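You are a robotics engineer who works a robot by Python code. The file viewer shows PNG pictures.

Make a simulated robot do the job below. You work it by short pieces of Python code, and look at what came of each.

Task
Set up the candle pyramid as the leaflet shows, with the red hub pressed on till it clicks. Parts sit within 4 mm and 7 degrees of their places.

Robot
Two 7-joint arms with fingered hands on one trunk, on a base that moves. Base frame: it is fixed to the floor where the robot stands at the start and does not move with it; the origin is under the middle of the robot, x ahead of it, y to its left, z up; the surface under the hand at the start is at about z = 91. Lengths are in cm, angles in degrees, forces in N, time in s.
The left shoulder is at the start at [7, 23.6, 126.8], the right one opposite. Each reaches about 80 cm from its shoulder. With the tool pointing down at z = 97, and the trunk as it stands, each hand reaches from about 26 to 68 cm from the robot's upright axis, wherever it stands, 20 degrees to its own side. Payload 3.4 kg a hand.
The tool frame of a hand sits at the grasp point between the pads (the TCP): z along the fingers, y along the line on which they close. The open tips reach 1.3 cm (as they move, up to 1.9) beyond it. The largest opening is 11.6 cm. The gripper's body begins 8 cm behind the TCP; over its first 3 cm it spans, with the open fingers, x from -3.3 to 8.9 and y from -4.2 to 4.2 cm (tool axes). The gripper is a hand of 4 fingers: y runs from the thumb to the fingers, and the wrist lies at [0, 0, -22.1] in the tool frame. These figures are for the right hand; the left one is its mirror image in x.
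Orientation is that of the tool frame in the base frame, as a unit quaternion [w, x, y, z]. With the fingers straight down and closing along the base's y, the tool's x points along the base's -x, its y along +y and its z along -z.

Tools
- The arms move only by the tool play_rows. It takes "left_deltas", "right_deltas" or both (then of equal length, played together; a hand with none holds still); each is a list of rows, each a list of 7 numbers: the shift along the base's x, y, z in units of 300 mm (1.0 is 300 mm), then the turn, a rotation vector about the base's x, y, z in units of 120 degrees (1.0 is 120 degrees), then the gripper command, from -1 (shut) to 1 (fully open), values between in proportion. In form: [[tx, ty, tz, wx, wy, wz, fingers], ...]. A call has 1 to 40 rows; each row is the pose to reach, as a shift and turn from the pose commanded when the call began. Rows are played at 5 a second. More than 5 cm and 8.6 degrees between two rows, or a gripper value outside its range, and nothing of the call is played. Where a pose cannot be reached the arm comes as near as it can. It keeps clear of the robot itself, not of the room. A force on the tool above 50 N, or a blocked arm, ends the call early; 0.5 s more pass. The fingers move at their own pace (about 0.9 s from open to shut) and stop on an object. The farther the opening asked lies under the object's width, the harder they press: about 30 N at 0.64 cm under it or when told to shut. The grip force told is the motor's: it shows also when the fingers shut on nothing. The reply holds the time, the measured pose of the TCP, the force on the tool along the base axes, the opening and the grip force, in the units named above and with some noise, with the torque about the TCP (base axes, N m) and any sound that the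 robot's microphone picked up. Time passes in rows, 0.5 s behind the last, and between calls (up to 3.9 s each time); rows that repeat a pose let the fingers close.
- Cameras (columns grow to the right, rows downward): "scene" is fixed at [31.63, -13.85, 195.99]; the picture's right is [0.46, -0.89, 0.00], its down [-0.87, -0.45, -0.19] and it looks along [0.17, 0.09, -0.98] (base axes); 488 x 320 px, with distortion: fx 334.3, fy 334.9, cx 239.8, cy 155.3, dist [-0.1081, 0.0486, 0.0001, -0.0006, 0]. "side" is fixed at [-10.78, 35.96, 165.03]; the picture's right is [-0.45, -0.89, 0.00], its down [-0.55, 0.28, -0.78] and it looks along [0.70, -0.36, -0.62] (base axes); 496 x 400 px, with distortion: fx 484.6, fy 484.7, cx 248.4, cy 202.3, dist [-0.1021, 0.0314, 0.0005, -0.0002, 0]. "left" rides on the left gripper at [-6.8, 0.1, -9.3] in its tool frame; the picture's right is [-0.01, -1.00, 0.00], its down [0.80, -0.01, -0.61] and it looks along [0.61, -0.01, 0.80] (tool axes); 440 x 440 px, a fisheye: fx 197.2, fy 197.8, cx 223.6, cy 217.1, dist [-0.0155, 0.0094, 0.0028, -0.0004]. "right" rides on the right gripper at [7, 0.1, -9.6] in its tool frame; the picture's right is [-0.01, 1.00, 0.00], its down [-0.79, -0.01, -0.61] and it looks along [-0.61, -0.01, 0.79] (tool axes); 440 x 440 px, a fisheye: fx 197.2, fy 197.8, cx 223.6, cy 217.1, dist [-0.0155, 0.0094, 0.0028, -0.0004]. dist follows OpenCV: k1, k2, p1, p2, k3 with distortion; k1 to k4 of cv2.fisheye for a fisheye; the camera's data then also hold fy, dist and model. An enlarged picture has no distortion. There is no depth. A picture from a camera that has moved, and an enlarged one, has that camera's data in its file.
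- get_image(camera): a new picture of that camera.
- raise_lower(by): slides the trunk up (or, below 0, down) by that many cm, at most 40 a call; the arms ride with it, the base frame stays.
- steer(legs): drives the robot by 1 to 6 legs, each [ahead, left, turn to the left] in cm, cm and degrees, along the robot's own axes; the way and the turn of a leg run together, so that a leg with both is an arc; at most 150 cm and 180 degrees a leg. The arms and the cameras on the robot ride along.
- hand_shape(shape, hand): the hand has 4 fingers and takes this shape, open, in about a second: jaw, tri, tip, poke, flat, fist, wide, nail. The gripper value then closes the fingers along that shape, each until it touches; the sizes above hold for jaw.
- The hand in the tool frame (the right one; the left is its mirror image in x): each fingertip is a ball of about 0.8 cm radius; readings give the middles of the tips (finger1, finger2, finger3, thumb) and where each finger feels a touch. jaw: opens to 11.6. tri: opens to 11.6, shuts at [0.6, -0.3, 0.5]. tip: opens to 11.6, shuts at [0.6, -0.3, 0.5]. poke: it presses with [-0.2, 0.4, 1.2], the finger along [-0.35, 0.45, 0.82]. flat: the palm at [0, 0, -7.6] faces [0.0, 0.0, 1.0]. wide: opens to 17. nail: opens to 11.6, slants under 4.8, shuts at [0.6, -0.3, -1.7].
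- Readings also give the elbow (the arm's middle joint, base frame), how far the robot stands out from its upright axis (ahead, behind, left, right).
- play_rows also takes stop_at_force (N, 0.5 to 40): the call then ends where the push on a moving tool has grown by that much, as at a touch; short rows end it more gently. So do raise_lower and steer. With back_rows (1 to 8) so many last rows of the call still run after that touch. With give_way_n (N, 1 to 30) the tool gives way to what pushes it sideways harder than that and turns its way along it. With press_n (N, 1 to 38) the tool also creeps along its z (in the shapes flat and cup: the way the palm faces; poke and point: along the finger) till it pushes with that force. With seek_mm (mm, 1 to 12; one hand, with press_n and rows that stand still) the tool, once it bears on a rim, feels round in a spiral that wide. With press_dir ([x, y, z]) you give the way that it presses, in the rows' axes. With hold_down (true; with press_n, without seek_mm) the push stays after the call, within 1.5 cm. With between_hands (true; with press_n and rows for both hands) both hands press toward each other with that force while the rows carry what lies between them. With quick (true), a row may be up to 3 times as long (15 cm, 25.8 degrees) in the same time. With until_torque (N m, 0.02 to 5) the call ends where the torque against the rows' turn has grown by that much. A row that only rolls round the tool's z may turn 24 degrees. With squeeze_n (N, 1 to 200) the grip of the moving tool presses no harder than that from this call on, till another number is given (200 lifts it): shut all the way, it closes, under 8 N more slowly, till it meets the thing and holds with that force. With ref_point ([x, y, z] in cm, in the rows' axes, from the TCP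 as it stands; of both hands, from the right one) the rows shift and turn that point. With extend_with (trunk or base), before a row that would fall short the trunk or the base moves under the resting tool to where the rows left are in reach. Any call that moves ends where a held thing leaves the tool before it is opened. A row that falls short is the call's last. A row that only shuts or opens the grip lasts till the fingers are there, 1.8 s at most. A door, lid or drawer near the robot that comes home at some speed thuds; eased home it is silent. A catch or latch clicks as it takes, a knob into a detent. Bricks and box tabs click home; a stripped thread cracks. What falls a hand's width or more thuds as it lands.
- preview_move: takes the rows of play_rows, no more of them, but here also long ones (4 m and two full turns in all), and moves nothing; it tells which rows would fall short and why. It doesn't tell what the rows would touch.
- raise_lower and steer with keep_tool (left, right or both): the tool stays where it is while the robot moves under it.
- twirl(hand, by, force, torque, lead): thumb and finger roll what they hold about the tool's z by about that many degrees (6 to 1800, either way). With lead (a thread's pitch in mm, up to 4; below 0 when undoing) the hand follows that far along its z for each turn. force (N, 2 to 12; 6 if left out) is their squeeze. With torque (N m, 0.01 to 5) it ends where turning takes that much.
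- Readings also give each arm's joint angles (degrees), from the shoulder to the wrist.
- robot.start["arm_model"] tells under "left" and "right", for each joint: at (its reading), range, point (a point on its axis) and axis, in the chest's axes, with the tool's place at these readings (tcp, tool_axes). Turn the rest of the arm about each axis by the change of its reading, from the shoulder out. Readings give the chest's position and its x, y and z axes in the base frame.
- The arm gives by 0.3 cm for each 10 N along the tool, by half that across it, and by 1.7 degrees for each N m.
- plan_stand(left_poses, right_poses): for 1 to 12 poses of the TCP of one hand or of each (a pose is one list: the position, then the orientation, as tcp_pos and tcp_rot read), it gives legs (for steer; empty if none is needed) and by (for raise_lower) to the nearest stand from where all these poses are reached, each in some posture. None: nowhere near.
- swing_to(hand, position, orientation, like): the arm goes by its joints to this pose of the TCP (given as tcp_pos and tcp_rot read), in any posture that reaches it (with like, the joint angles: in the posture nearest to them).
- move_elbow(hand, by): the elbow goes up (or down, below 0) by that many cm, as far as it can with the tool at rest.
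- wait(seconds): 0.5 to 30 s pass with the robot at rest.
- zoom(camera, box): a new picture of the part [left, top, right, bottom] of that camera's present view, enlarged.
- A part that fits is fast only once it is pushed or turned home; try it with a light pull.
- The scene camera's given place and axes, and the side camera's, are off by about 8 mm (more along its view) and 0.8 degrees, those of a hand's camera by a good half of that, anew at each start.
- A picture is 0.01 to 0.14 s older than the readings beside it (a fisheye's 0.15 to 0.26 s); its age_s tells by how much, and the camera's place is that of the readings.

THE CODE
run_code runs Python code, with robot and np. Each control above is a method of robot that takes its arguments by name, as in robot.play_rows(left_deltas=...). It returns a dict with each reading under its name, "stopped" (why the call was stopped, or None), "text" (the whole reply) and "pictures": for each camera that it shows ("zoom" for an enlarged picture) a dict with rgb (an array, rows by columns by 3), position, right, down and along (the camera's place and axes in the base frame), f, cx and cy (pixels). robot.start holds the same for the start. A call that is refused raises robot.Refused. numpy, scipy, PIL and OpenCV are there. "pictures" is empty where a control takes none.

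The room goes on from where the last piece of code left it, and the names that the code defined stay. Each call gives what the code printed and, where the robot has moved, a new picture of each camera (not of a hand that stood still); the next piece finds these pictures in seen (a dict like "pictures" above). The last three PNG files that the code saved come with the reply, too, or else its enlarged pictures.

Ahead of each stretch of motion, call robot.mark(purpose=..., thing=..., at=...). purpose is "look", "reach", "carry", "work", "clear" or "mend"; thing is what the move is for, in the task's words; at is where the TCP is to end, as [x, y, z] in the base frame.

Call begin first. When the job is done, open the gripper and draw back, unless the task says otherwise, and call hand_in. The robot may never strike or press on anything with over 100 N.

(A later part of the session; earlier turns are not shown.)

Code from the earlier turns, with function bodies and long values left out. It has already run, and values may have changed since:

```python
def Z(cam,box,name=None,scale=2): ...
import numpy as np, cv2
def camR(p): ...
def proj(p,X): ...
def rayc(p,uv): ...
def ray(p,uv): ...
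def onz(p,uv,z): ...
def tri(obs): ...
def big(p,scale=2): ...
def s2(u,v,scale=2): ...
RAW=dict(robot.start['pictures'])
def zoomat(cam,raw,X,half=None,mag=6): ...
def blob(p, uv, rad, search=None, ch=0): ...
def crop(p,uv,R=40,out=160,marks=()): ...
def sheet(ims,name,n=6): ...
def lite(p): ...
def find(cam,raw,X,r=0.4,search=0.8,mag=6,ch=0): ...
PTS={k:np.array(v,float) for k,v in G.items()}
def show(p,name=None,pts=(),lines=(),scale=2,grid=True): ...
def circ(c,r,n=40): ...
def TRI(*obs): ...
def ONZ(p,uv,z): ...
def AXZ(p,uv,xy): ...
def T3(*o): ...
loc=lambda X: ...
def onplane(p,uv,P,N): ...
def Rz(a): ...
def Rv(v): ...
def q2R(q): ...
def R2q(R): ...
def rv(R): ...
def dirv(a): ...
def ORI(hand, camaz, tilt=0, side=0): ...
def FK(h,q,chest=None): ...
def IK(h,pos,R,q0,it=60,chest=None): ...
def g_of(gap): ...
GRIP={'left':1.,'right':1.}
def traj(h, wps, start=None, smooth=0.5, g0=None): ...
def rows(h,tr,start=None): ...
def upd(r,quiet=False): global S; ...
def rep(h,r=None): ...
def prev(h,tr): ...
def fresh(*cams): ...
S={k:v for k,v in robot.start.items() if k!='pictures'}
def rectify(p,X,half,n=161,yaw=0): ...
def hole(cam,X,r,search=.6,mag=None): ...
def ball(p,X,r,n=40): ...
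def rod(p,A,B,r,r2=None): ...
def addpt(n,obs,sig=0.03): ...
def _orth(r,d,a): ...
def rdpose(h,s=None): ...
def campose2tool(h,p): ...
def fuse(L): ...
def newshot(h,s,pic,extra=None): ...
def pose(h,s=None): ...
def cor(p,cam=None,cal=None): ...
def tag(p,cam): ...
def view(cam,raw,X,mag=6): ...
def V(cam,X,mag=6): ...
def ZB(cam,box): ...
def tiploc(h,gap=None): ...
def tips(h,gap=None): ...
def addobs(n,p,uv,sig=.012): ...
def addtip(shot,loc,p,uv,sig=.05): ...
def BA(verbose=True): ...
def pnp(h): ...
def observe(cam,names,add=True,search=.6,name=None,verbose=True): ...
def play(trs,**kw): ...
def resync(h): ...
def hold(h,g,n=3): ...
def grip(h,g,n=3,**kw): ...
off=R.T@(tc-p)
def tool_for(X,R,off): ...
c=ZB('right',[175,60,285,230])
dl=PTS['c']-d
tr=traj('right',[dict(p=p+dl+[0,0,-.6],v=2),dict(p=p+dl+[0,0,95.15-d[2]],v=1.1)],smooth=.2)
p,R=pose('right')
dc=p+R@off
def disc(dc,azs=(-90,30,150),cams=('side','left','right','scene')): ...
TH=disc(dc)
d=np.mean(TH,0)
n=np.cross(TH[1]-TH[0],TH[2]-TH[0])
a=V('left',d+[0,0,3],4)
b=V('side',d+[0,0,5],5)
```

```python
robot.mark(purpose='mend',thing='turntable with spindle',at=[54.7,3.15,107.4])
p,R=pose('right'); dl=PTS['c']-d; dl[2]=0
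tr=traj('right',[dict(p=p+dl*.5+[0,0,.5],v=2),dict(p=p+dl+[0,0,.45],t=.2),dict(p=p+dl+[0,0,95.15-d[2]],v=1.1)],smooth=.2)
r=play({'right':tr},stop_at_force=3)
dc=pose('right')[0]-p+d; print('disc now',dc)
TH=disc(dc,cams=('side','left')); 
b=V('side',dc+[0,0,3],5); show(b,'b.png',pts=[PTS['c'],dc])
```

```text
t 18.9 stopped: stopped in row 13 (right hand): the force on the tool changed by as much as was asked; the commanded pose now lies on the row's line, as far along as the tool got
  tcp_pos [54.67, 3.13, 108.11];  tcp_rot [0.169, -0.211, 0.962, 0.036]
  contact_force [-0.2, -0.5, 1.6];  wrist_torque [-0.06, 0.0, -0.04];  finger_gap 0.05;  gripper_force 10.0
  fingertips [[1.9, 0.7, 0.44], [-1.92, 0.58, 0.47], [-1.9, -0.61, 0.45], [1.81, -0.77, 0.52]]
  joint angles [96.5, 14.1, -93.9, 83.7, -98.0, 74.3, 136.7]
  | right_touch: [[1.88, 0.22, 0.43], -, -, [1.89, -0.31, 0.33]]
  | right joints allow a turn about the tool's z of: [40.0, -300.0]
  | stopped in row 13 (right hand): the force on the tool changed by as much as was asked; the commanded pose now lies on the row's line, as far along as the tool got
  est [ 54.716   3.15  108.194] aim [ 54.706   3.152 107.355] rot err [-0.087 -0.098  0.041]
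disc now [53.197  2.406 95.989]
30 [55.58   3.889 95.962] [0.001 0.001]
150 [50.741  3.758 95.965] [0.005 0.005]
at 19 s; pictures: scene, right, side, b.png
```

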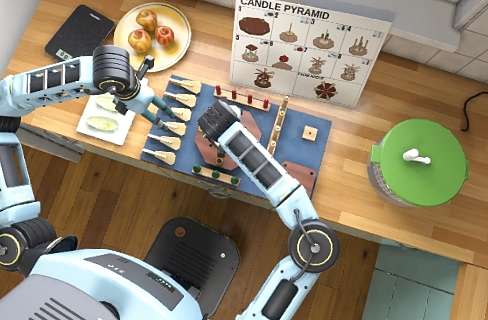

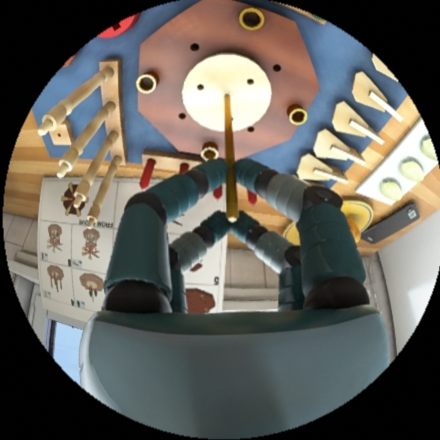

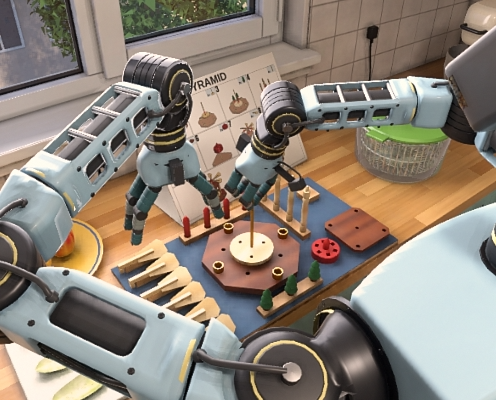

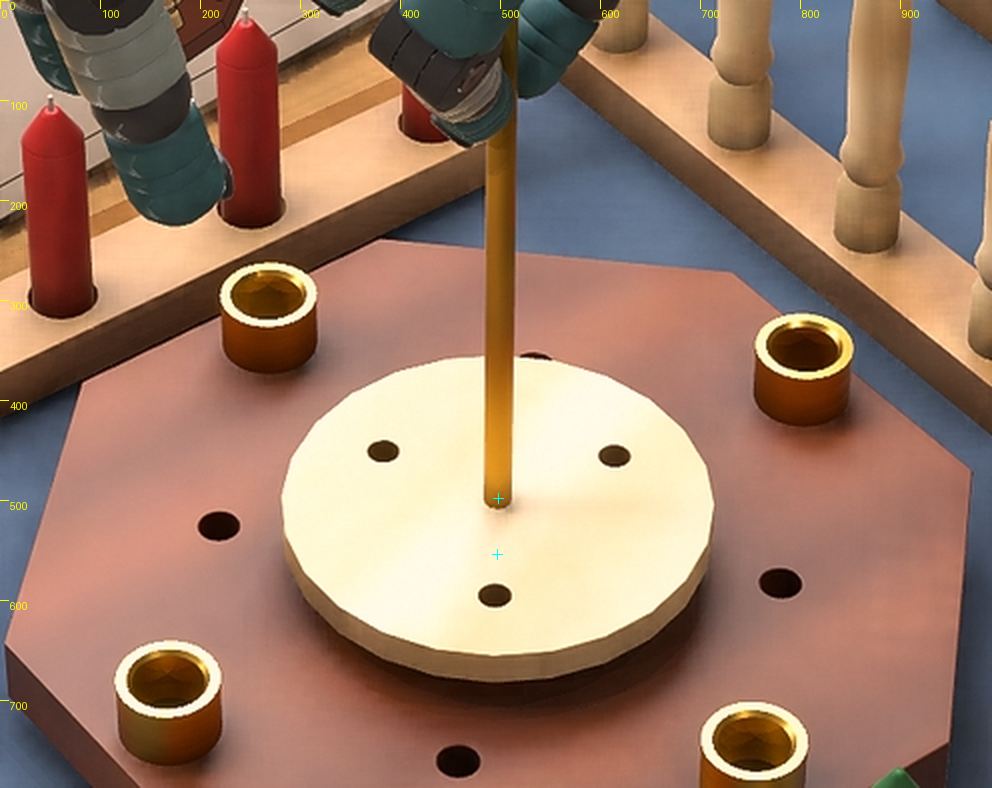

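```python
src = r'''
def _seg(a,b,r1,r2=None,step=.7):
    a=np.array(a,float); b=np.array(b,float); n=max(int(np.linalg.norm(b-a)/step),1)+1; r2=r1 if r2 is None else r2
    return [np.r_[a+(b-a)*s,r1+(r2-r1)*s] for s in np.linspace(0,1,n)]
def _box(lo,hi,r=.6):
    ax=[np.linspace(l+r,h-r,max(int((h-l-2*r)/1.0),1)+1) for l,h in zip(lo,hi)]
    return [np.array([x,y,z,r]) for i,x in enumerate(ax[0]) for j,y in enumerate(ax[1]) for k,z in enumerate(ax[2]) if i in(0,len(ax[0])-1) or j in(0,len(ax[1])-1) or k in(0,len(ax[2])-1)]
_BODY={'palm':_box([-3.3,-4.2,-12.5],[3.3,4.2,-7.6],.8),'block':_box([-5,-1,-13.5],[-3,1,-9]),'cam':_box([6.6,-1.3,-12.6],[10,1.3,-8.9])+_seg([3,0,-11.3],[7.5,0,-11],.8),'wrist':_seg([0,0,-13.5],[0,0,-18],3.4)+[np.array([0,0,-22.1,5.8])]}
def handmodel(h,gap):
    y=gap/2+.8; b=np.array([2.7,-7.6]); t=np.array([y,.5]); d=np.linalg.norm(t-b); a=np.arccos(np.clip((4.45**2+d*d-4.75**2)/(2*4.45*d),-1,1))+np.arctan2(*(t-b))
    k=b+4.45*np.array([np.sin(a),np.cos(a)]); out={n:np.array(v) for n,v in _BODY.items()}
    for n,x in(('A',1.9),('B',-1.9)):
        L=[]
        for s in(1,-1): L+=_seg([x,s*b[0],b[1]],[x,s*k[0],k[1]],1.05)+_seg([x,s*k[0],k[1]],[x,s*y,.5],1.0,.8)
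        out[n]=np.array(L)
    if h=='left': out={n:v*[-1,1,1,1] for n,v in out.items()}
    return out
def sd_cyl(c,r,z0,z1):
    c=np.array(c[:2],float)
    def f(P):
        a=np.linalg.norm(P[:,:2]-c,axis=1)-r; b=np.maximum(z0-P[:,2],P[:,2]-z1)
        return np.hypot(np.maximum(a,0),np.maximum(b,0))+np.minimum(np.maximum(a,b),0)
    return f
def sd_box(c,half,R):
    c=np.array(c,float); half=np.array(half,float)
    def f(P):
        q=np.abs((P-c)@R)-half; return np.linalg.norm(np.maximum(q,0),axis=1)+np.minimum(q.max(1),0)
    return f
W={}
def clear(h,tr,skip=(),held=None,top=5,lim=2.5,sub=2,start=None):
    best={}; p0,R0_=start or pose(h); last=(p0,R0_,GRIP[h] if start is None else tr[0][2])
    for i,(p,R,g) in enumerate(tr):
        for s in np.arange(1,sub+1)/sub:
            pp=last[0]+(p-last[0])*s; RR=Rv(rv(R@last[1].T)*s)@last[1]; gg=last[2]+(g-last[2])*s
            M=handmodel(h,max((gg+1)*5.8,0))
            if held is not None: M['held']=np.array(held)
            for n,v in M.items():
                P=v[:,:3]@RR.T+pp
                for w,f in W.items():
                    if w in skip or (n,w) in skip: continue
                    d=(f(P)-v[:,3]).min()
                    if d<lim and d<best.get((n,w),(9,))[0]: best[(n,w)]=(d,i)
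        last=(p,R,g)
    L=sorted(best.items(),key=lambda a:a[1][0])[:top]
    print('clearance (%d rows):'%len(tr),', '.join('%s/%s %.1f@%d'%(k[0],k[1],v[0],v[1]) for k,v in L))
def pin(h,pair):
    return np.array([1.88*(1 if (pair=='A')==(h=='right') else -1),0,.47])
'''
open('/workdir/lib.py','a').write(src); exec(src)
C=PTS['c']; ZB0=C[2]; ZMAT=92.1
W['mat']=lambda P:P[:,2]-ZMAT
W['base']=sd_cyl(C,10.3,ZMAT,ZB0)
for az in (10,100,190,280): W['cup%d'%az]=sd_cyl(C+8.28*dirv(az),1.08,ZB0,ZB0+1.45)
W['disc']=sd_cyl(C,4.5,95.1,95.97); W['spindle']=sd_cyl(C,.3,95,110.45)
for k in ['P1','P2','P3','P4']: W[k]=sd_cyl(PTS[k],.75,92,105.6)
for k in ['K1','K2','K3','K4']: W[k]=sd_cyl(PTS[k],.7,92,99.1)
for k in ['treeL','treeM','treeR']: W[k]=sd_cyl(PTS[k],1.1,92,98.3)
W['hub']=sd_cyl(PTS['hubtip'],3,92,93.9); W['knob']=sd_cyl(PTS['hubtip'],.7,92,96.6)
W['plate']=sd_box(PTS['pc']-[0,0,.4],[5.65,5.65,.4],Rz(10))
W['blades']=sd_box([50.2,20.8,93.6],[14,5.5,1.7],Rz(10))
lf0=np.array([71,11.1,91.6]); lf1=np.array([81.1,-28.8,91.6]); e=(lf1-lf0)/np.linalg.norm(lf1-lf0); nn=np.array([-e[1],e[0],0]); up=nn*np.sin(np.radians(33))+np.array([0,0,1])*np.cos(np.radians(33))
W['leaflet']=sd_box((lf0+lf1)/2+up*15,[21,15,.3],np.array([e,up,np.cross(e,up)]).T)
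sc=cor(RAW['scene'],'scene'); X=onz(sc,(423,163),106); print('spinner',X,np.linalg.norm(onz(sc,(466,170),106)-X)); W['spinner']=sd_cyl(X,13,91,112)
X=onz(sc,(153,38),94); print('fruit',X); W['fruit']=sd_cyl(X,13,91,100)
p,R=pose('right')
Rt=ORI('right',255,15); PB=pin('right','B')
gp=np.array([*PTS['treeR'][:2],96.3]); tp=gp-Rt@PB
wps=[dict(g=g_of(3.2),t=.5),dict(p=p+[-1.5,-.8,6.3],v=10),dict(p=[45.5,-4,113],R=ORI('right',230,18),v=14),dict(p=tp+[0,0,5],R=Rt,g=g_of(4),v=14),dict(p=tp,v=6)]
tr=traj('right',wps); clear('right',tr,top=8); prev('right',tr)
tp2=np.array([*(C+2.81*dirv(270))[:2],99.3])-Rt@PB
clear('right',[(tp2,Rt,g_of(3))],start=(tp2,Rt),top=8)
prev('right',[(tp2,Rt,0)])
```

```text
spinner [ 68.933 -50.57  106.   ] 12.464444286805245
fruit [72.066 41.119 94.   ]
clearance (21 rows): A/spindle -0.3@0, B/treeR 0.9@18, A/hub 1.4@20, B/base 1.8@20, A/knob 1.9@20, A/mat 2.4@20
21 rows; every row is in reach
clearance (1 rows): A/cup280 1.7@0, block/spindle 2.0@0, B/spindle 2.0@0, A/disc 2.3@0, palm/P1 2.3@0
1 rows; every row is in reach
at 19 s; pictures: scene, side
```

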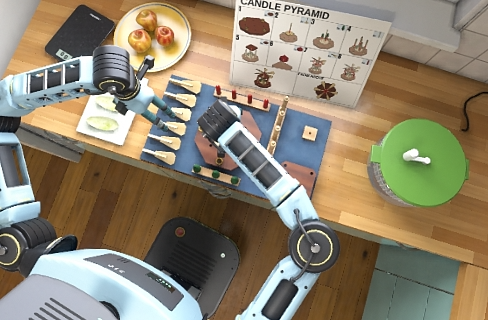

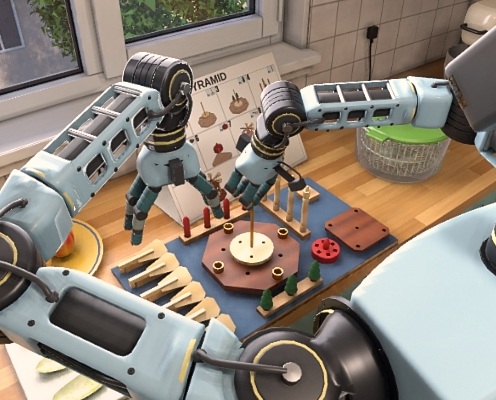

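```python
src = r'''
def mark(purpose,thing,at): robot.mark(purpose=purpose,thing=thing,at=[round(float(x),1) for x in at])
def rep(h,r=None):
    r=r or S
    print('t',r['time'],h,'stopped:',(r['stopped'] or '')[:90],'| pos',r[h+'_tcp_pos'],'F',r.get(h+'_mean force',r[h+'_contact_force']),'T',r[h+'_wrist_torque'],'gap',r[h+'_finger_gap'],'grip',r[h+'_gripper_force'])
    print('  q',r[h+'_joint angles'],'elbow',r[h+'_elbow'],'chest z',r['chest position'][2])
    known=('time','left_','right_','trunk travel','robot x','stands out','chest ','stopped','right joints allow','left joints allow')
    for l in r['text'].split('\n'):
        if (not l.startswith(known)) or '_touch' in l: print('  |',l)
'''
open('/workdir/lib.py','a').write(src); exec(src)
p,R=pose('right')
mark('clear','turntable with spindle',p+[-2,-1,6.3])
tr=hold('right',g_of(3.2),2)+traj('right',[dict(p=p+[-2,-1,6.3],v=10)],g0=g_of(3.2),smooth=.3)
r=play({'right':tr})
mark('reach','first tree',tp)
tr=traj('right',[dict(p=[46,-3,113],R=ORI('right',228,18),v=14),dict(p=tp+[0,0,4.5],R=Rt,g=g_of(3.8),v=14),dict(p=tp,v=5)]); clear('right',tr)
r=play({'right':tr})
observe('right',['c','nl','nr','fl','fr','pc','pnl','pfl'][1:])
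T=tips('right'); print('pinch',(T[1]+T[2])/2,gp)
a=V('right',gp,4); show(a,'a.png',pts=[PTS['treeR']],lines=[ball(a,X,.8) for X in T])
b=V('side',gp,6); show(b,'b.png',pts=[PTS['treeR']],lines=[ball(b,X,.8) for X in T])
```

```text
t 21.6 right stopped:  | pos [52.84, 2.19, 114.4] F [-0.1, 0.9, 0.6] T [0.0, 0.01, -0.03] gap 3.18 grip 0.1
  q [102.0, 17.2, -89.4, 88.5, -93.5, 80.7, 137.6] elbow [33.55, -28.91, 132.1] chest z 126.82
  est [ 52.801   2.166 114.423] aim [ 52.716   2.15  114.494] rot err [ 0.088 -0.038 -0.037]
clearance (15 rows): B/treeR 0.8@11, A/hub 1.5@14, B/base 1.9@14, A/knob 2.0@14, A/mat 2.4@14
t 25.5 right stopped:  | pos [41.41, -7.64, 96.22] F [-0.8, 0.1, 0.9] T [0.02, 0.01, -0.03] gap 3.74 grip 0.1
  q [82.0, 44.6, -98.3, 116.0, -101.0, 65.3, 87.7] elbow [28.27, -41.1, 123.41] chest z 126.97
  est [41.532 -7.628 96.3  ] aim [41.644 -7.612 96.267] rot err [-0.144  0.004  0.026]
  nl right [ 0.015 -0.083] [0.852 0.886]
  pnl right [0.061 0.129] [0.943 0.947]
  pfl right [-0.023  0.123] [0.928 0.941]
pnp right 3 [-0.093 -0.106  0.073  0.007 -0.048 -0.027] max res 0.4
pinch [41.947 -5.836 96.377] [42.146 -5.74  96.3  ]
at 25 s; pictures: scene, right, side, a.png, b.png
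```

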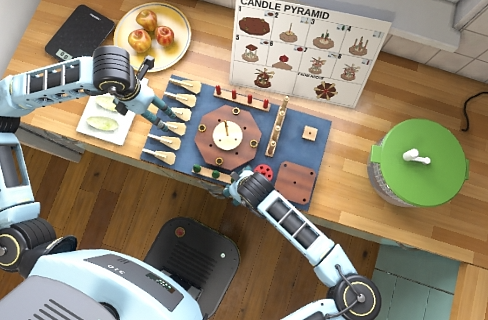

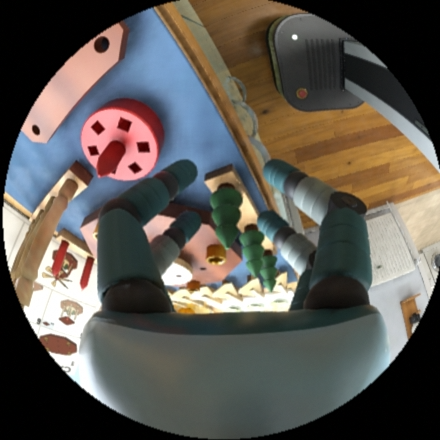

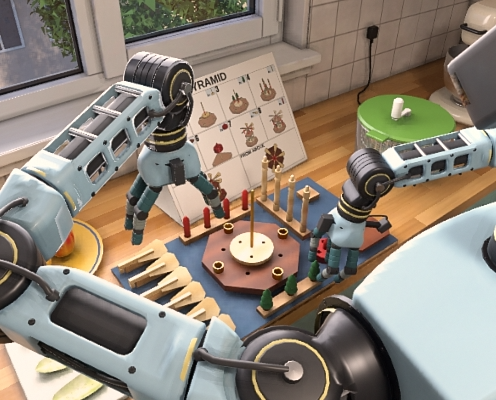

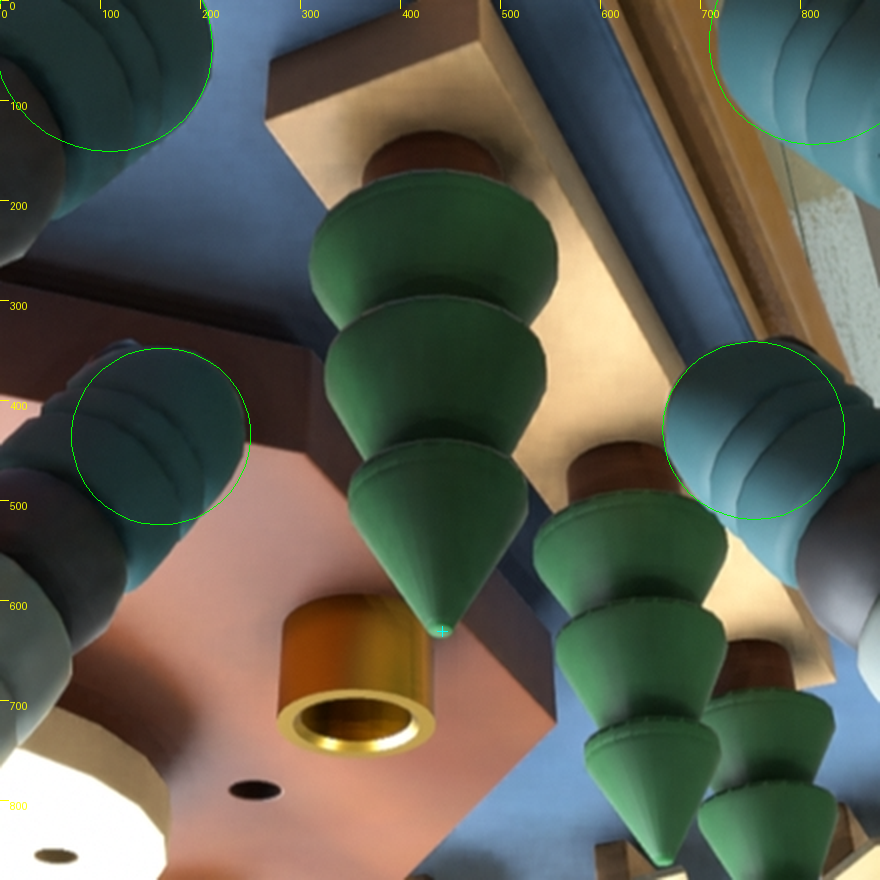

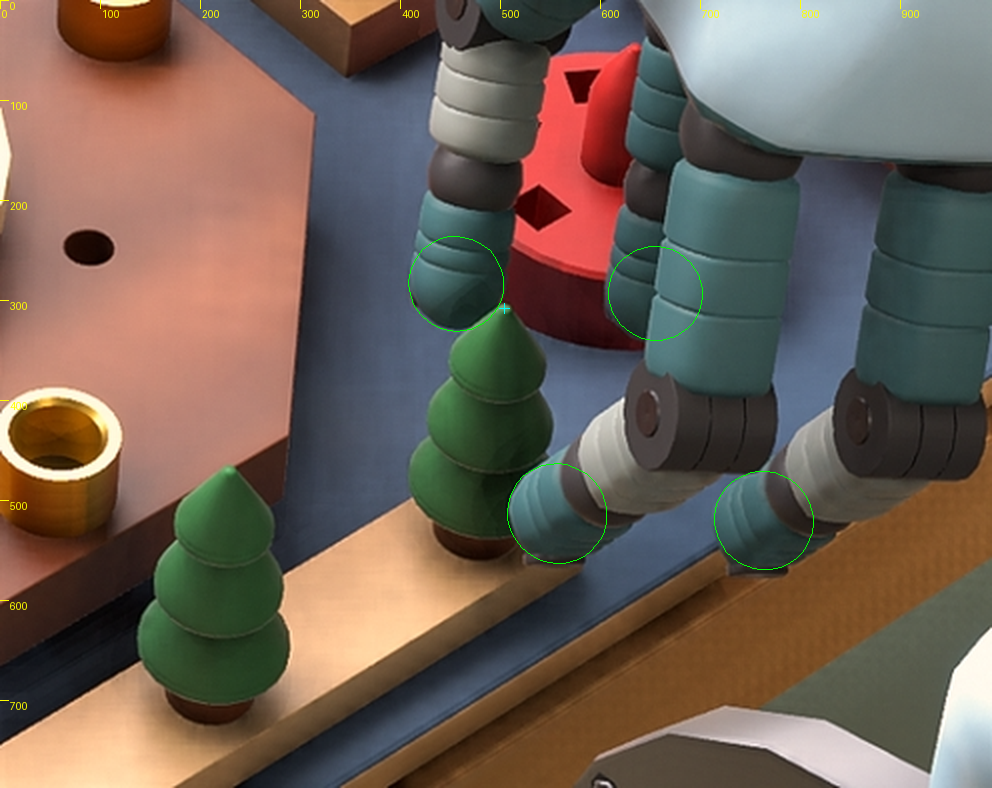

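```python
TH=disc(np.array([C[0],C[1],95.96])); d=np.mean(TH,0); n=np.cross(TH[1]-TH[0],TH[2]-TH[0]); n/=np.linalg.norm(n); print(d,n)
p,R=pose('right'); dl=gp-(T[1]+T[2])/2
tr=traj('right',[dict(p=p+dl,g=g_of(2.6),t=.3)],smooth=.1); tr+=[(tr[-1][0],R,-1)]*2
r=play({'right':tr},squeeze_n=8); print(r['right_fingertips'])
observe('right',['nl','pc','pnl','pfl'])
T=tips('right'); print('pinch',(T[1]+T[2])/2,gp)
a=V('right',gp,4); show(a,'a.png',pts=[PTS['treeR']])
b=V('side',d+[0,0,7],4); show(b,'b.png',lines=rod(b,d,d+n*14.4,.3))
```

```text
-90 [53.276 -0.368 95.972] [0.002 0.002]
30 [55.565  3.921 95.961] [0.03 0.03]
150 [50.73   3.783 95.967] [0.027 0.034 0.009 0.005]
[53.19   2.445 95.967] [0.001 0.002 1.   ]
t 28.1 right stopped:  | pos [41.79, -7.44, 96.33] F [0.13, 0.21, 1.14] T [0.04, -0.04, 0.01] gap 0.06 grip 8.1
  q [81.9, 44.0, -98.2, 115.2, -100.8, 65.2, 87.4] elbow [28.78, -40.47, 123.74] chest z 126.98
  | right_touch: [-, [-1.6, 0.64, 0.54], [-1.74, -0.75, 0.51], -]
  est [41.695 -7.57  96.299] aim [41.637 -7.638 96.295] rot err [ 0.049 -0.009 -0.019]
[[1.88, 0.83, 0.38], [-1.84, 1.06, 0.28], [-1.88, -1.2, 0.35], [1.81, -0.43, 0.39]]
  nl right [-0.059 -0.214] [0.856 0.889]
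  pnl right [-0.061 -0.154] [0.946 0.95 ]
  pfl right [-0.088 -0.161] [0.937 0.947]
pnp right 3 [ 0.042  0.146  0.017  0.022 -0.036  0.052] max res 0.4
pinch [42.244 -5.526 96.324] [42.146 -5.74  96.3  ]
at 28 s; pictures: scene, right, side, a.png, b.png
```

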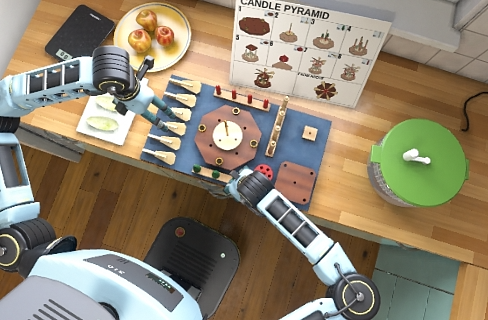

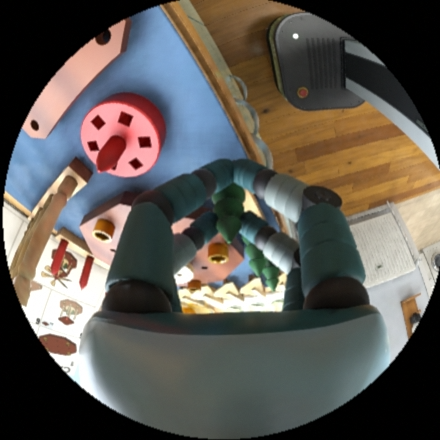

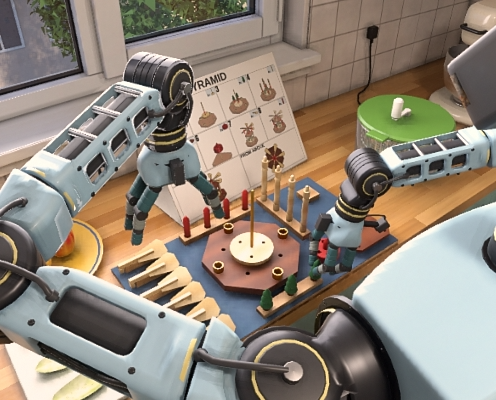

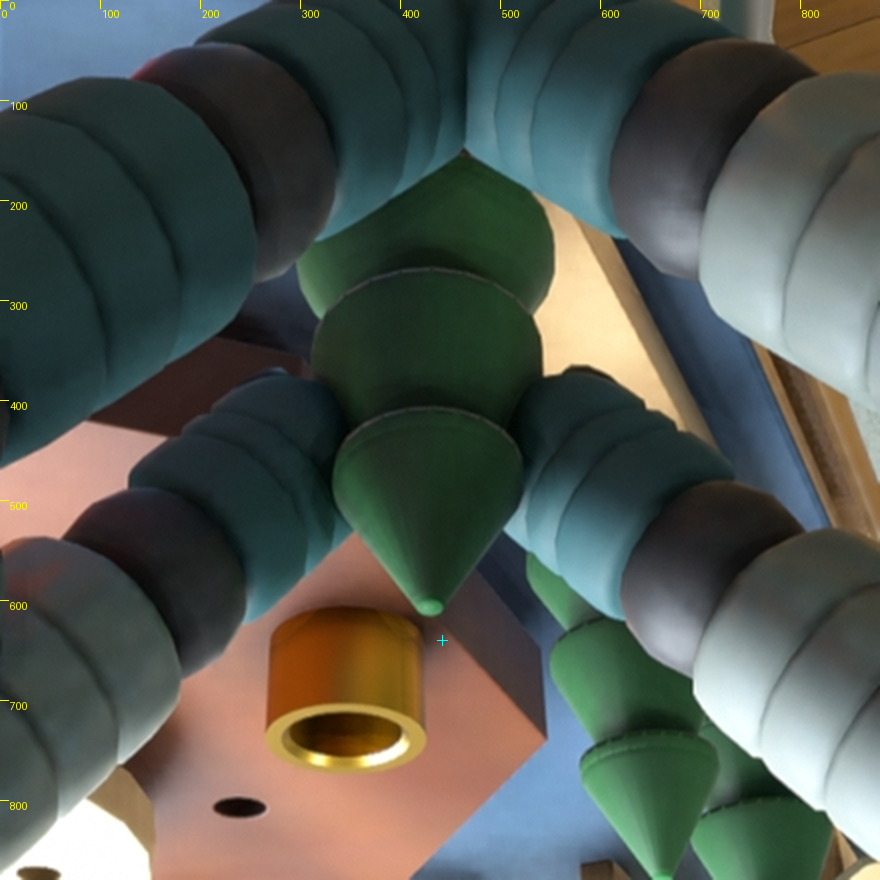

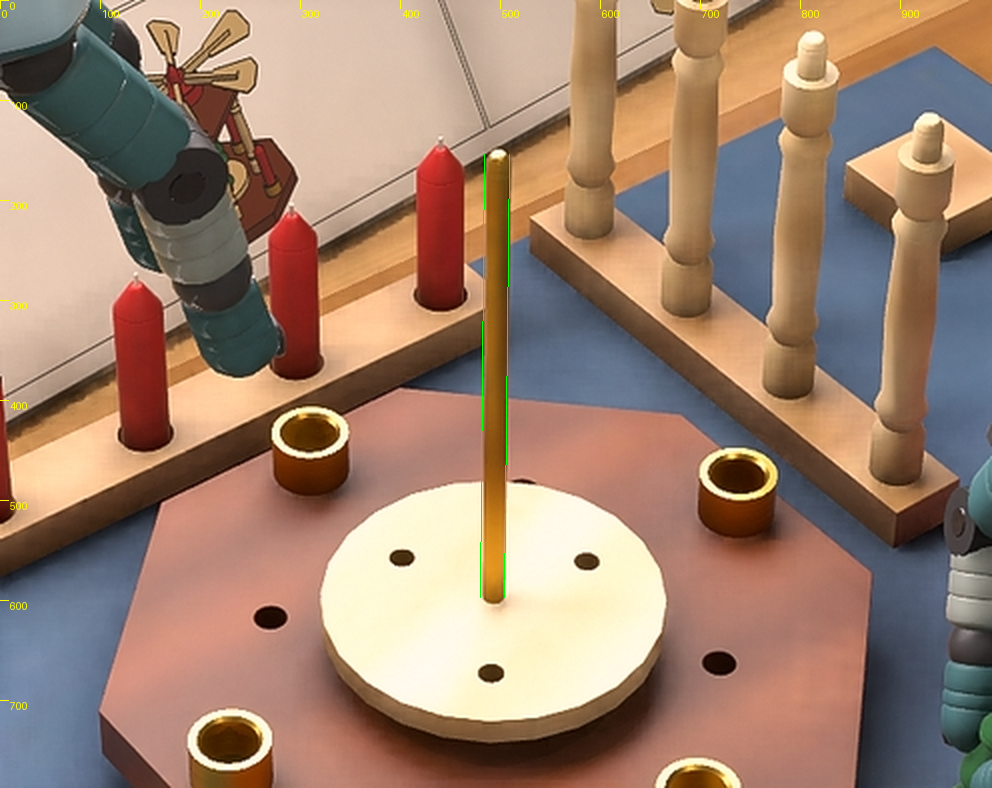

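```python
fresh()
a=V('right',gp,4); show(a,'a.png',pts=[PTS['treeR']])
b=V('side',gp,6); show(b,'b.png',pts=[PTS['treeR']])
c=V('left',gp,8); show(c,'c.png',pts=[PTS['treeR']])
```

```text
at 28 s; pictures: a.png, b.png, c.png
```

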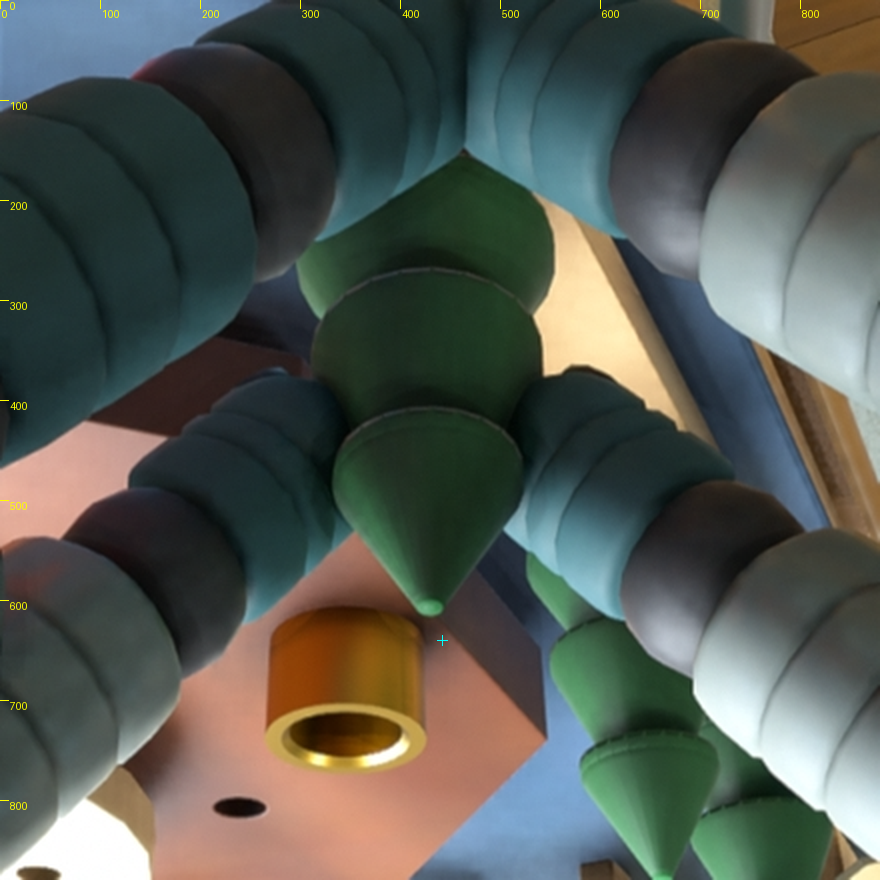

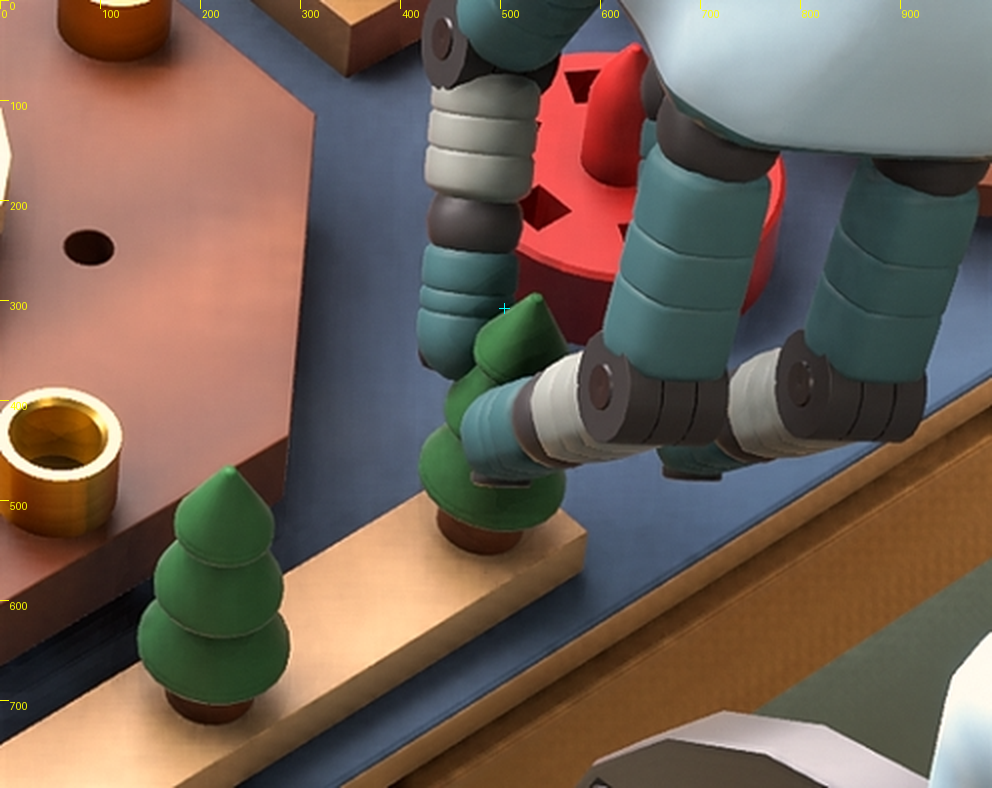

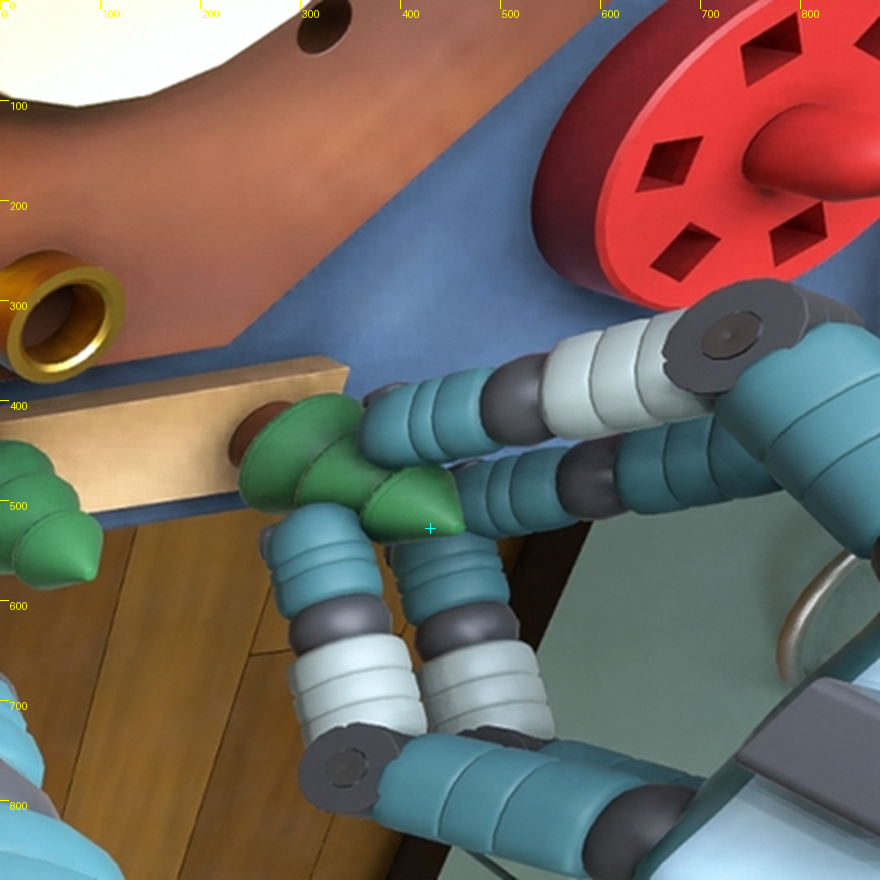

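```python
p,R=pose('right'); mark('mend','first tree',p+[-.1,-.2,0])
p_before=p.copy()
tr=[(p,R,g_of(2.7)),(p+[-.06,-.13,0],R,g_of(2.7)),(p+[-.06,-.13,0],R,g_of(2.7))]
r=play({'right':tr})
observe('right',['nl','pc','pnl','pfl'])
T=tips('right'); print('pinch',(T[1]+T[2])/2,gp,'moved',pose('right')[0]-p_before)
a=V('right',gp,4); show(a,'a.png',pts=[PTS['treeR']],lines=[ball(a,X,.8) for X in T])
b=V('side',gp,6); show(b,'b.png',pts=[PTS['treeR']],lines=[ball(b,X,.8) for X in T])
```

```text
t 29.5 right stopped:  | pos [41.81, -7.65, 96.31] F [0.5, 1.1, 0.1] T [0.01, 0.0, -0.03] gap 2.78 grip 0.1
  q [81.9, 44.2, -98.2, 115.4, -100.9, 65.2, 87.5] elbow [28.27, -40.54, 123.87] chest z 126.97
  est [41.721 -7.548 96.304] aim [41.677 -7.554 96.317] rot err [-0.068  0.032 -0.027]
  nl right [0.065 0.118] [0.863 0.899]
  pnl right [ 0.055 -0.02 ] [0.955 0.958]
  pfl right [ 0.09 -0.01] [0.945 0.954]
pnp right 3 [-0.021  0.009 -0.043 -0.012  0.03  -0.02 ] max res 0.3
pinch [42.209 -5.642 96.265] [42.146 -5.74  96.3  ] moved [-0.037 -0.115 -0.056]
at 30 s; pictures: scene, right, side, a.png, b.png
```

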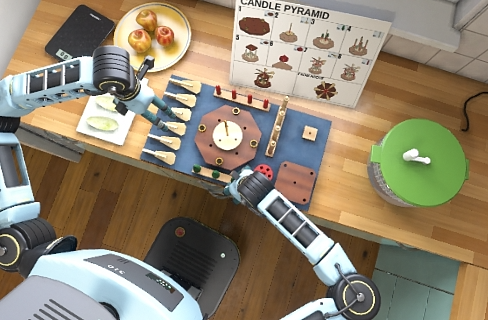

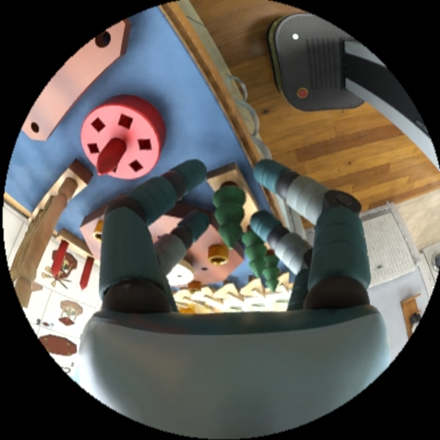

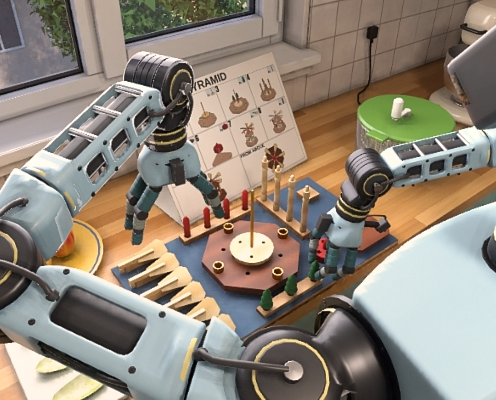

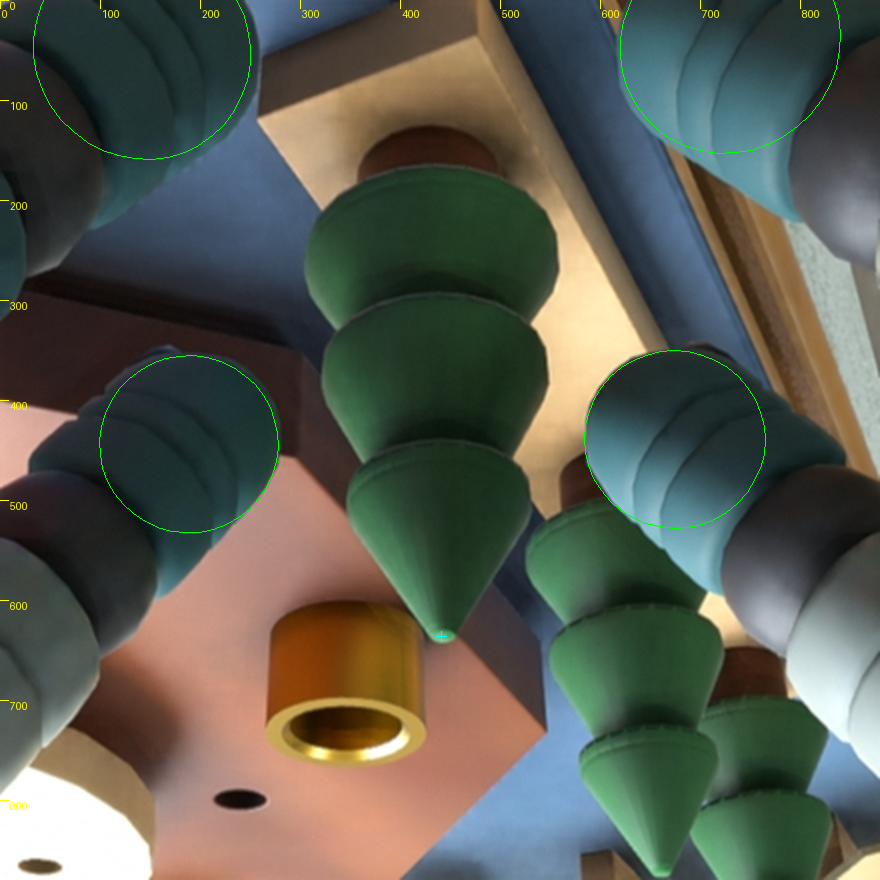

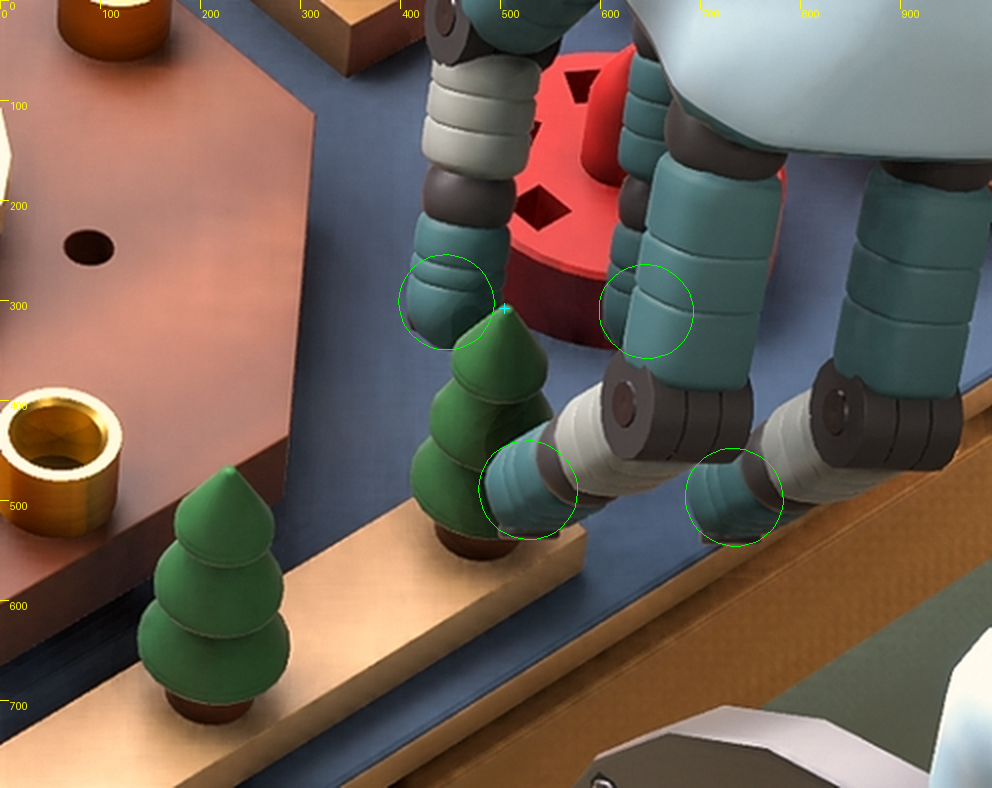

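```python
src = r'''
CMD={}
ELOG=[]
def play(trs,settle=0,**kw):
    n=max(len(t) for t in trs.values())+settle; trs={h:list(t)+[t[-1]]*(n-len(t)) for h,t in trs.items()}
    st={h:pose(h) for h in trs}
    for i in range(0,n,40):
        a={h+'_deltas':rows(h,t[i:i+40],start=t[i-1][:2] if i else st[h]) for h,t in trs.items()}
        r=upd(robot.play_rows(**a,**kw))
        if r['stopped']: break
    fresh()
    for h,t in trs.items():
        GRIP[h]=t[-1][2]; ex=None
        if not r['stopped'] and 'press_n' not in kw and 'give_way_n' not in kw:
            d=np.linalg.norm(t[-1][0]-st[h][0]); ex=(t[-1][0],t[-1][1],.04+min(d,10)*.005,.12+min(d,10)*.02)
            if np.linalg.norm(rdpose(h)[0]-t[-1][0])>.5: ex=None
        newshot(h,S,RAW[h],ex); rep(h,r); p,R=pose(h); AIM[h]=t[-1]; print('  est',p,'est-aim',p-t[-1][0],'rot err',rv(R@t[-1][1].T))
    return r
AIM={}
def loc(h,names,**k):
    observe(h,names,verbose=False,**k); p,R=pose(h)
    if h in AIM: print('  located',p,'-aim',p-AIM[h][0],rv(R@AIM[h][1].T))
def pinch(h,pair):
    p,R=pose(h); return p+R@pin(h,pair)
'''
open('/workdir/lib.py','a').write(src); exec(src)
p,R=pose('right'); dl=np.array([-.06,-.13,0])
tr=[(p+dl,R,GRIP['right'])]*2+[(p+dl,R,-1)]*2
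r=play({'right':tr},squeeze_n=5); print(r['right_fingertips'])
loc('right',['nl','pc','pnl','pfl']); print(pinch('right','B'))
a=V('right',gp,4); show(a,'a.png',pts=[PTS['treeR']])
b=V('side',gp,6); show(b,'b.png',pts=[PTS['treeR']])
```

```text
t 32.2 right stopped:  | pos [41.61, -7.64, 96.33] F [-0.01, -0.12, 0.34] T [0.04, 0.0, -0.02] gap 0.38 grip 4.7
  q [81.9, 44.7, -98.3, 115.9, -101.0, 65.2, 87.5] elbow [28.21, -40.96, 123.69] chest z 126.97
  | right_touch: [-, [-1.9, 0.86, 0.7], [-1.82, -0.82, 0.74], -]
  est [41.637 -7.667 96.276] est-aim [-0.003  0.002  0.016] rot err [ 0.016 -0.024  0.008]
[[1.92, 0.66, 0.41], [-1.89, 1.55, 0.4], [-1.95, -1.25, 0.38], [1.8, -0.49, 0.44]]
pnp right 3 [-0.067 -0.036 -0.002  0.001  0.009 -0.017] max res 0.4
  located [41.57  -7.703 96.274] -aim [-0.07  -0.034  0.014] [ 0.017 -0.015 -0.009]
[42.072 -5.832 96.303]
at 32 s; pictures: scene, right, side, a.png, b.png
```

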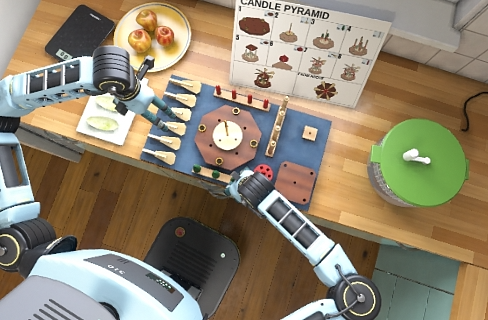

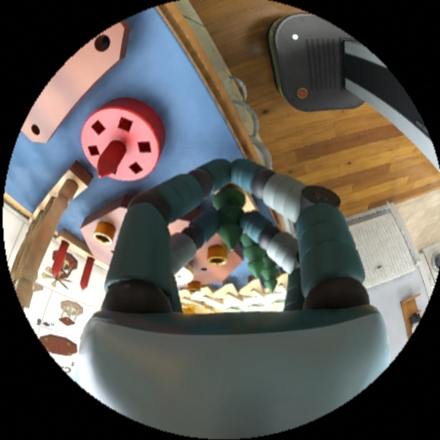

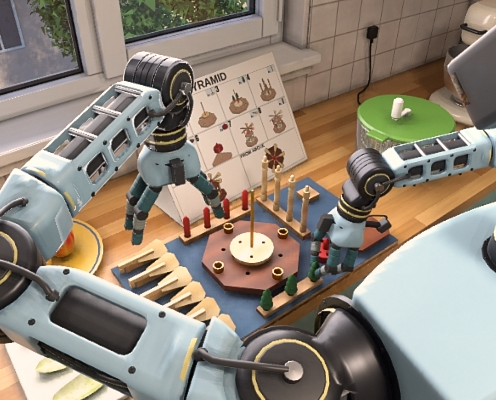

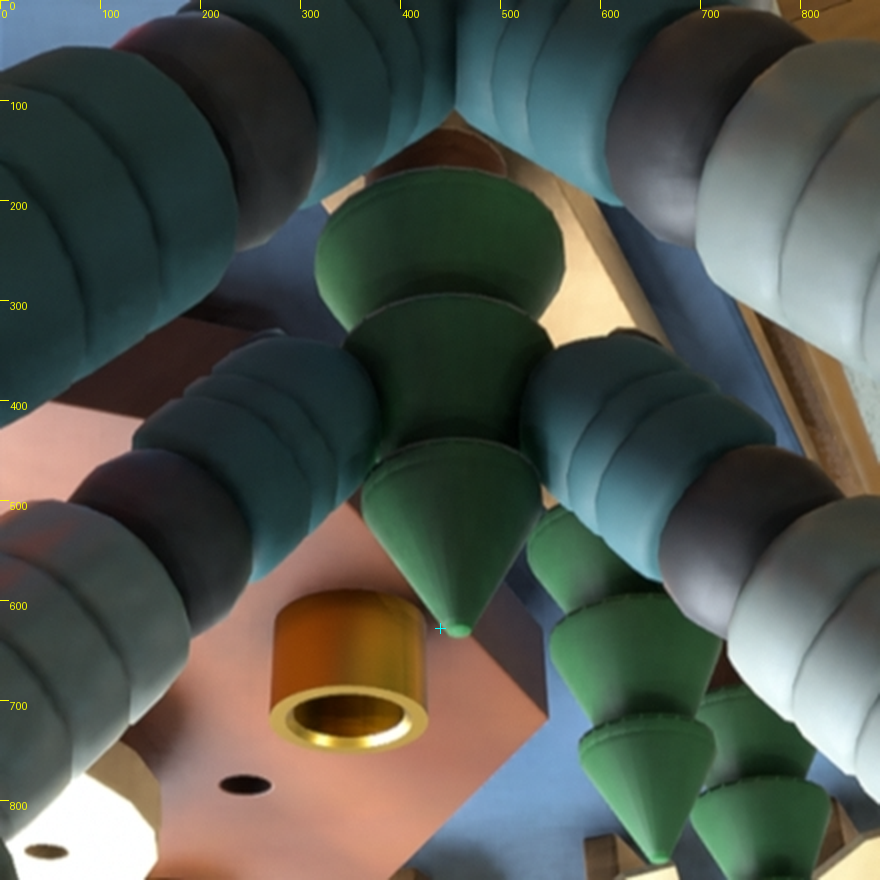

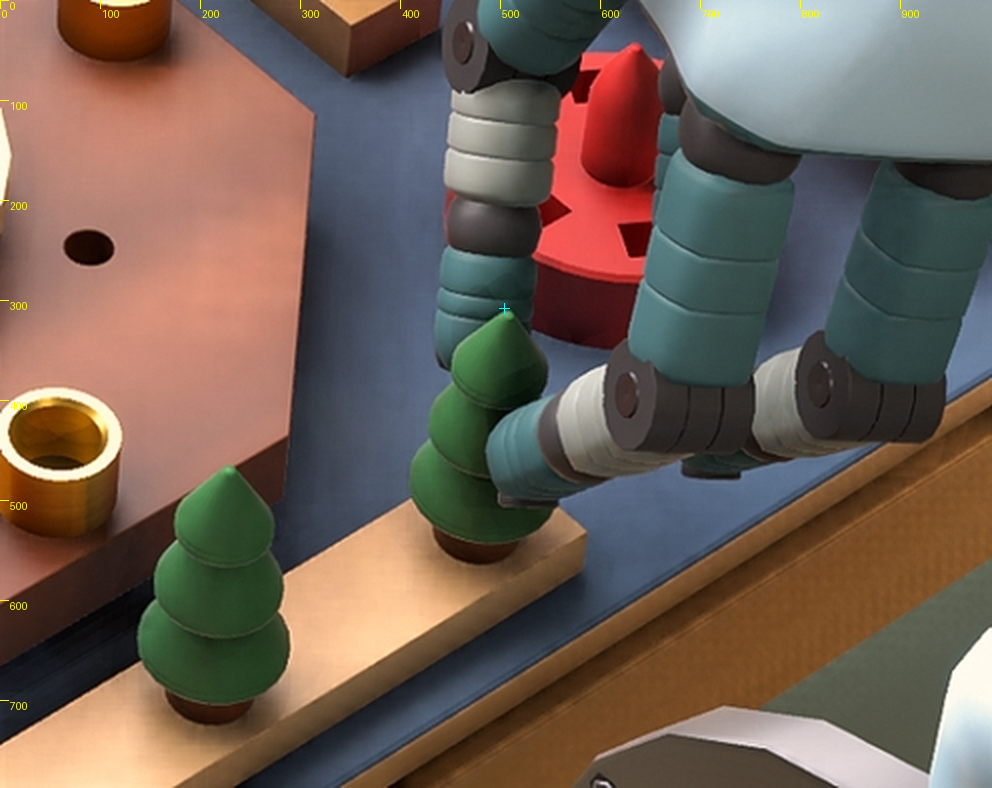

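```python
p,R=pose('right'); pc0=pinch('right','B')
foot_off=R.T@(np.array([42.10,-5.77,92.95])-p)
H1=TH[0].copy()
def heldtree(off,R): 
    up=R.T@np.array([0,0,1.]); return [np.r_[off+up*z,r] for z,r in [(-.5,.3),(.4,.7),(1.3,1.2),(2.6,1.05),(4,.8),(5,.3)]]
del W['treeR']
tp=H1+[0,0,1.4]-R@foot_off
tr=traj('right',[dict(p=p+[0,0,2],v=5),dict(p=p+[1,0.5,6.2],v=10),dict(p=tp+[0,0,1.8],v=12),dict(p=tp,v=3)],smooth=.5)
clear('right',tr,held=heldtree(foot_off,R))
mark('carry','first tree',tp-[0,0,1.4])
r=play({'right':tr},settle=2)
loc('right',['nl','nr','fr','fl','pfl'])
p,R=pose('right'); f=p+R@foot_off; print('foot',f,f-H1)
a=V('right',f+[0,0,1],4); show(a,'a.png',pts=[H1,f])
b=V('side',f+[0,0,1],6); show(b,'b.png',pts=[H1,f])
c=V('left',f+[0,0,1],9); show(c,'c.png',pts=[H1,f])
```

```text
clearance (15 rows): held/mat 0.2@0, held/disc 0.6@14, held/spindle 1.3@11, B/spindle 1.6@11, block/spindle 2.1@14
t 35.7 right stopped:  | pos [52.85, -2.19, 100.57] F [0.18, 0.06, 0.0] T [0.0, -0.02, 0.03] gap 0.16 grip 5.6
  q [84.8, 24.3, -91.8, 83.1, -90.2, 71.1, 73.2] elbow [33.05, -32.07, 124.71] chest z 127.23
  est [ 52.84   -2.227 100.641] est-aim [ 0.094  0.075 -0.056] rot err [-0.045 -0.017  0.003]
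pnp right 1 [-0.003 -0.018 -0.011 -0.01  -0.002  0.005] max res 0.1
  located [ 52.837  -2.245 100.63 ] -aim [ 0.091  0.057 -0.066] [-0.055 -0.019  0.008]
foot [53.368 -0.315 97.304] [0.092 0.054 1.332]
at 36 s; pictures: scene, right, side, a.png, b.png, c.png
```

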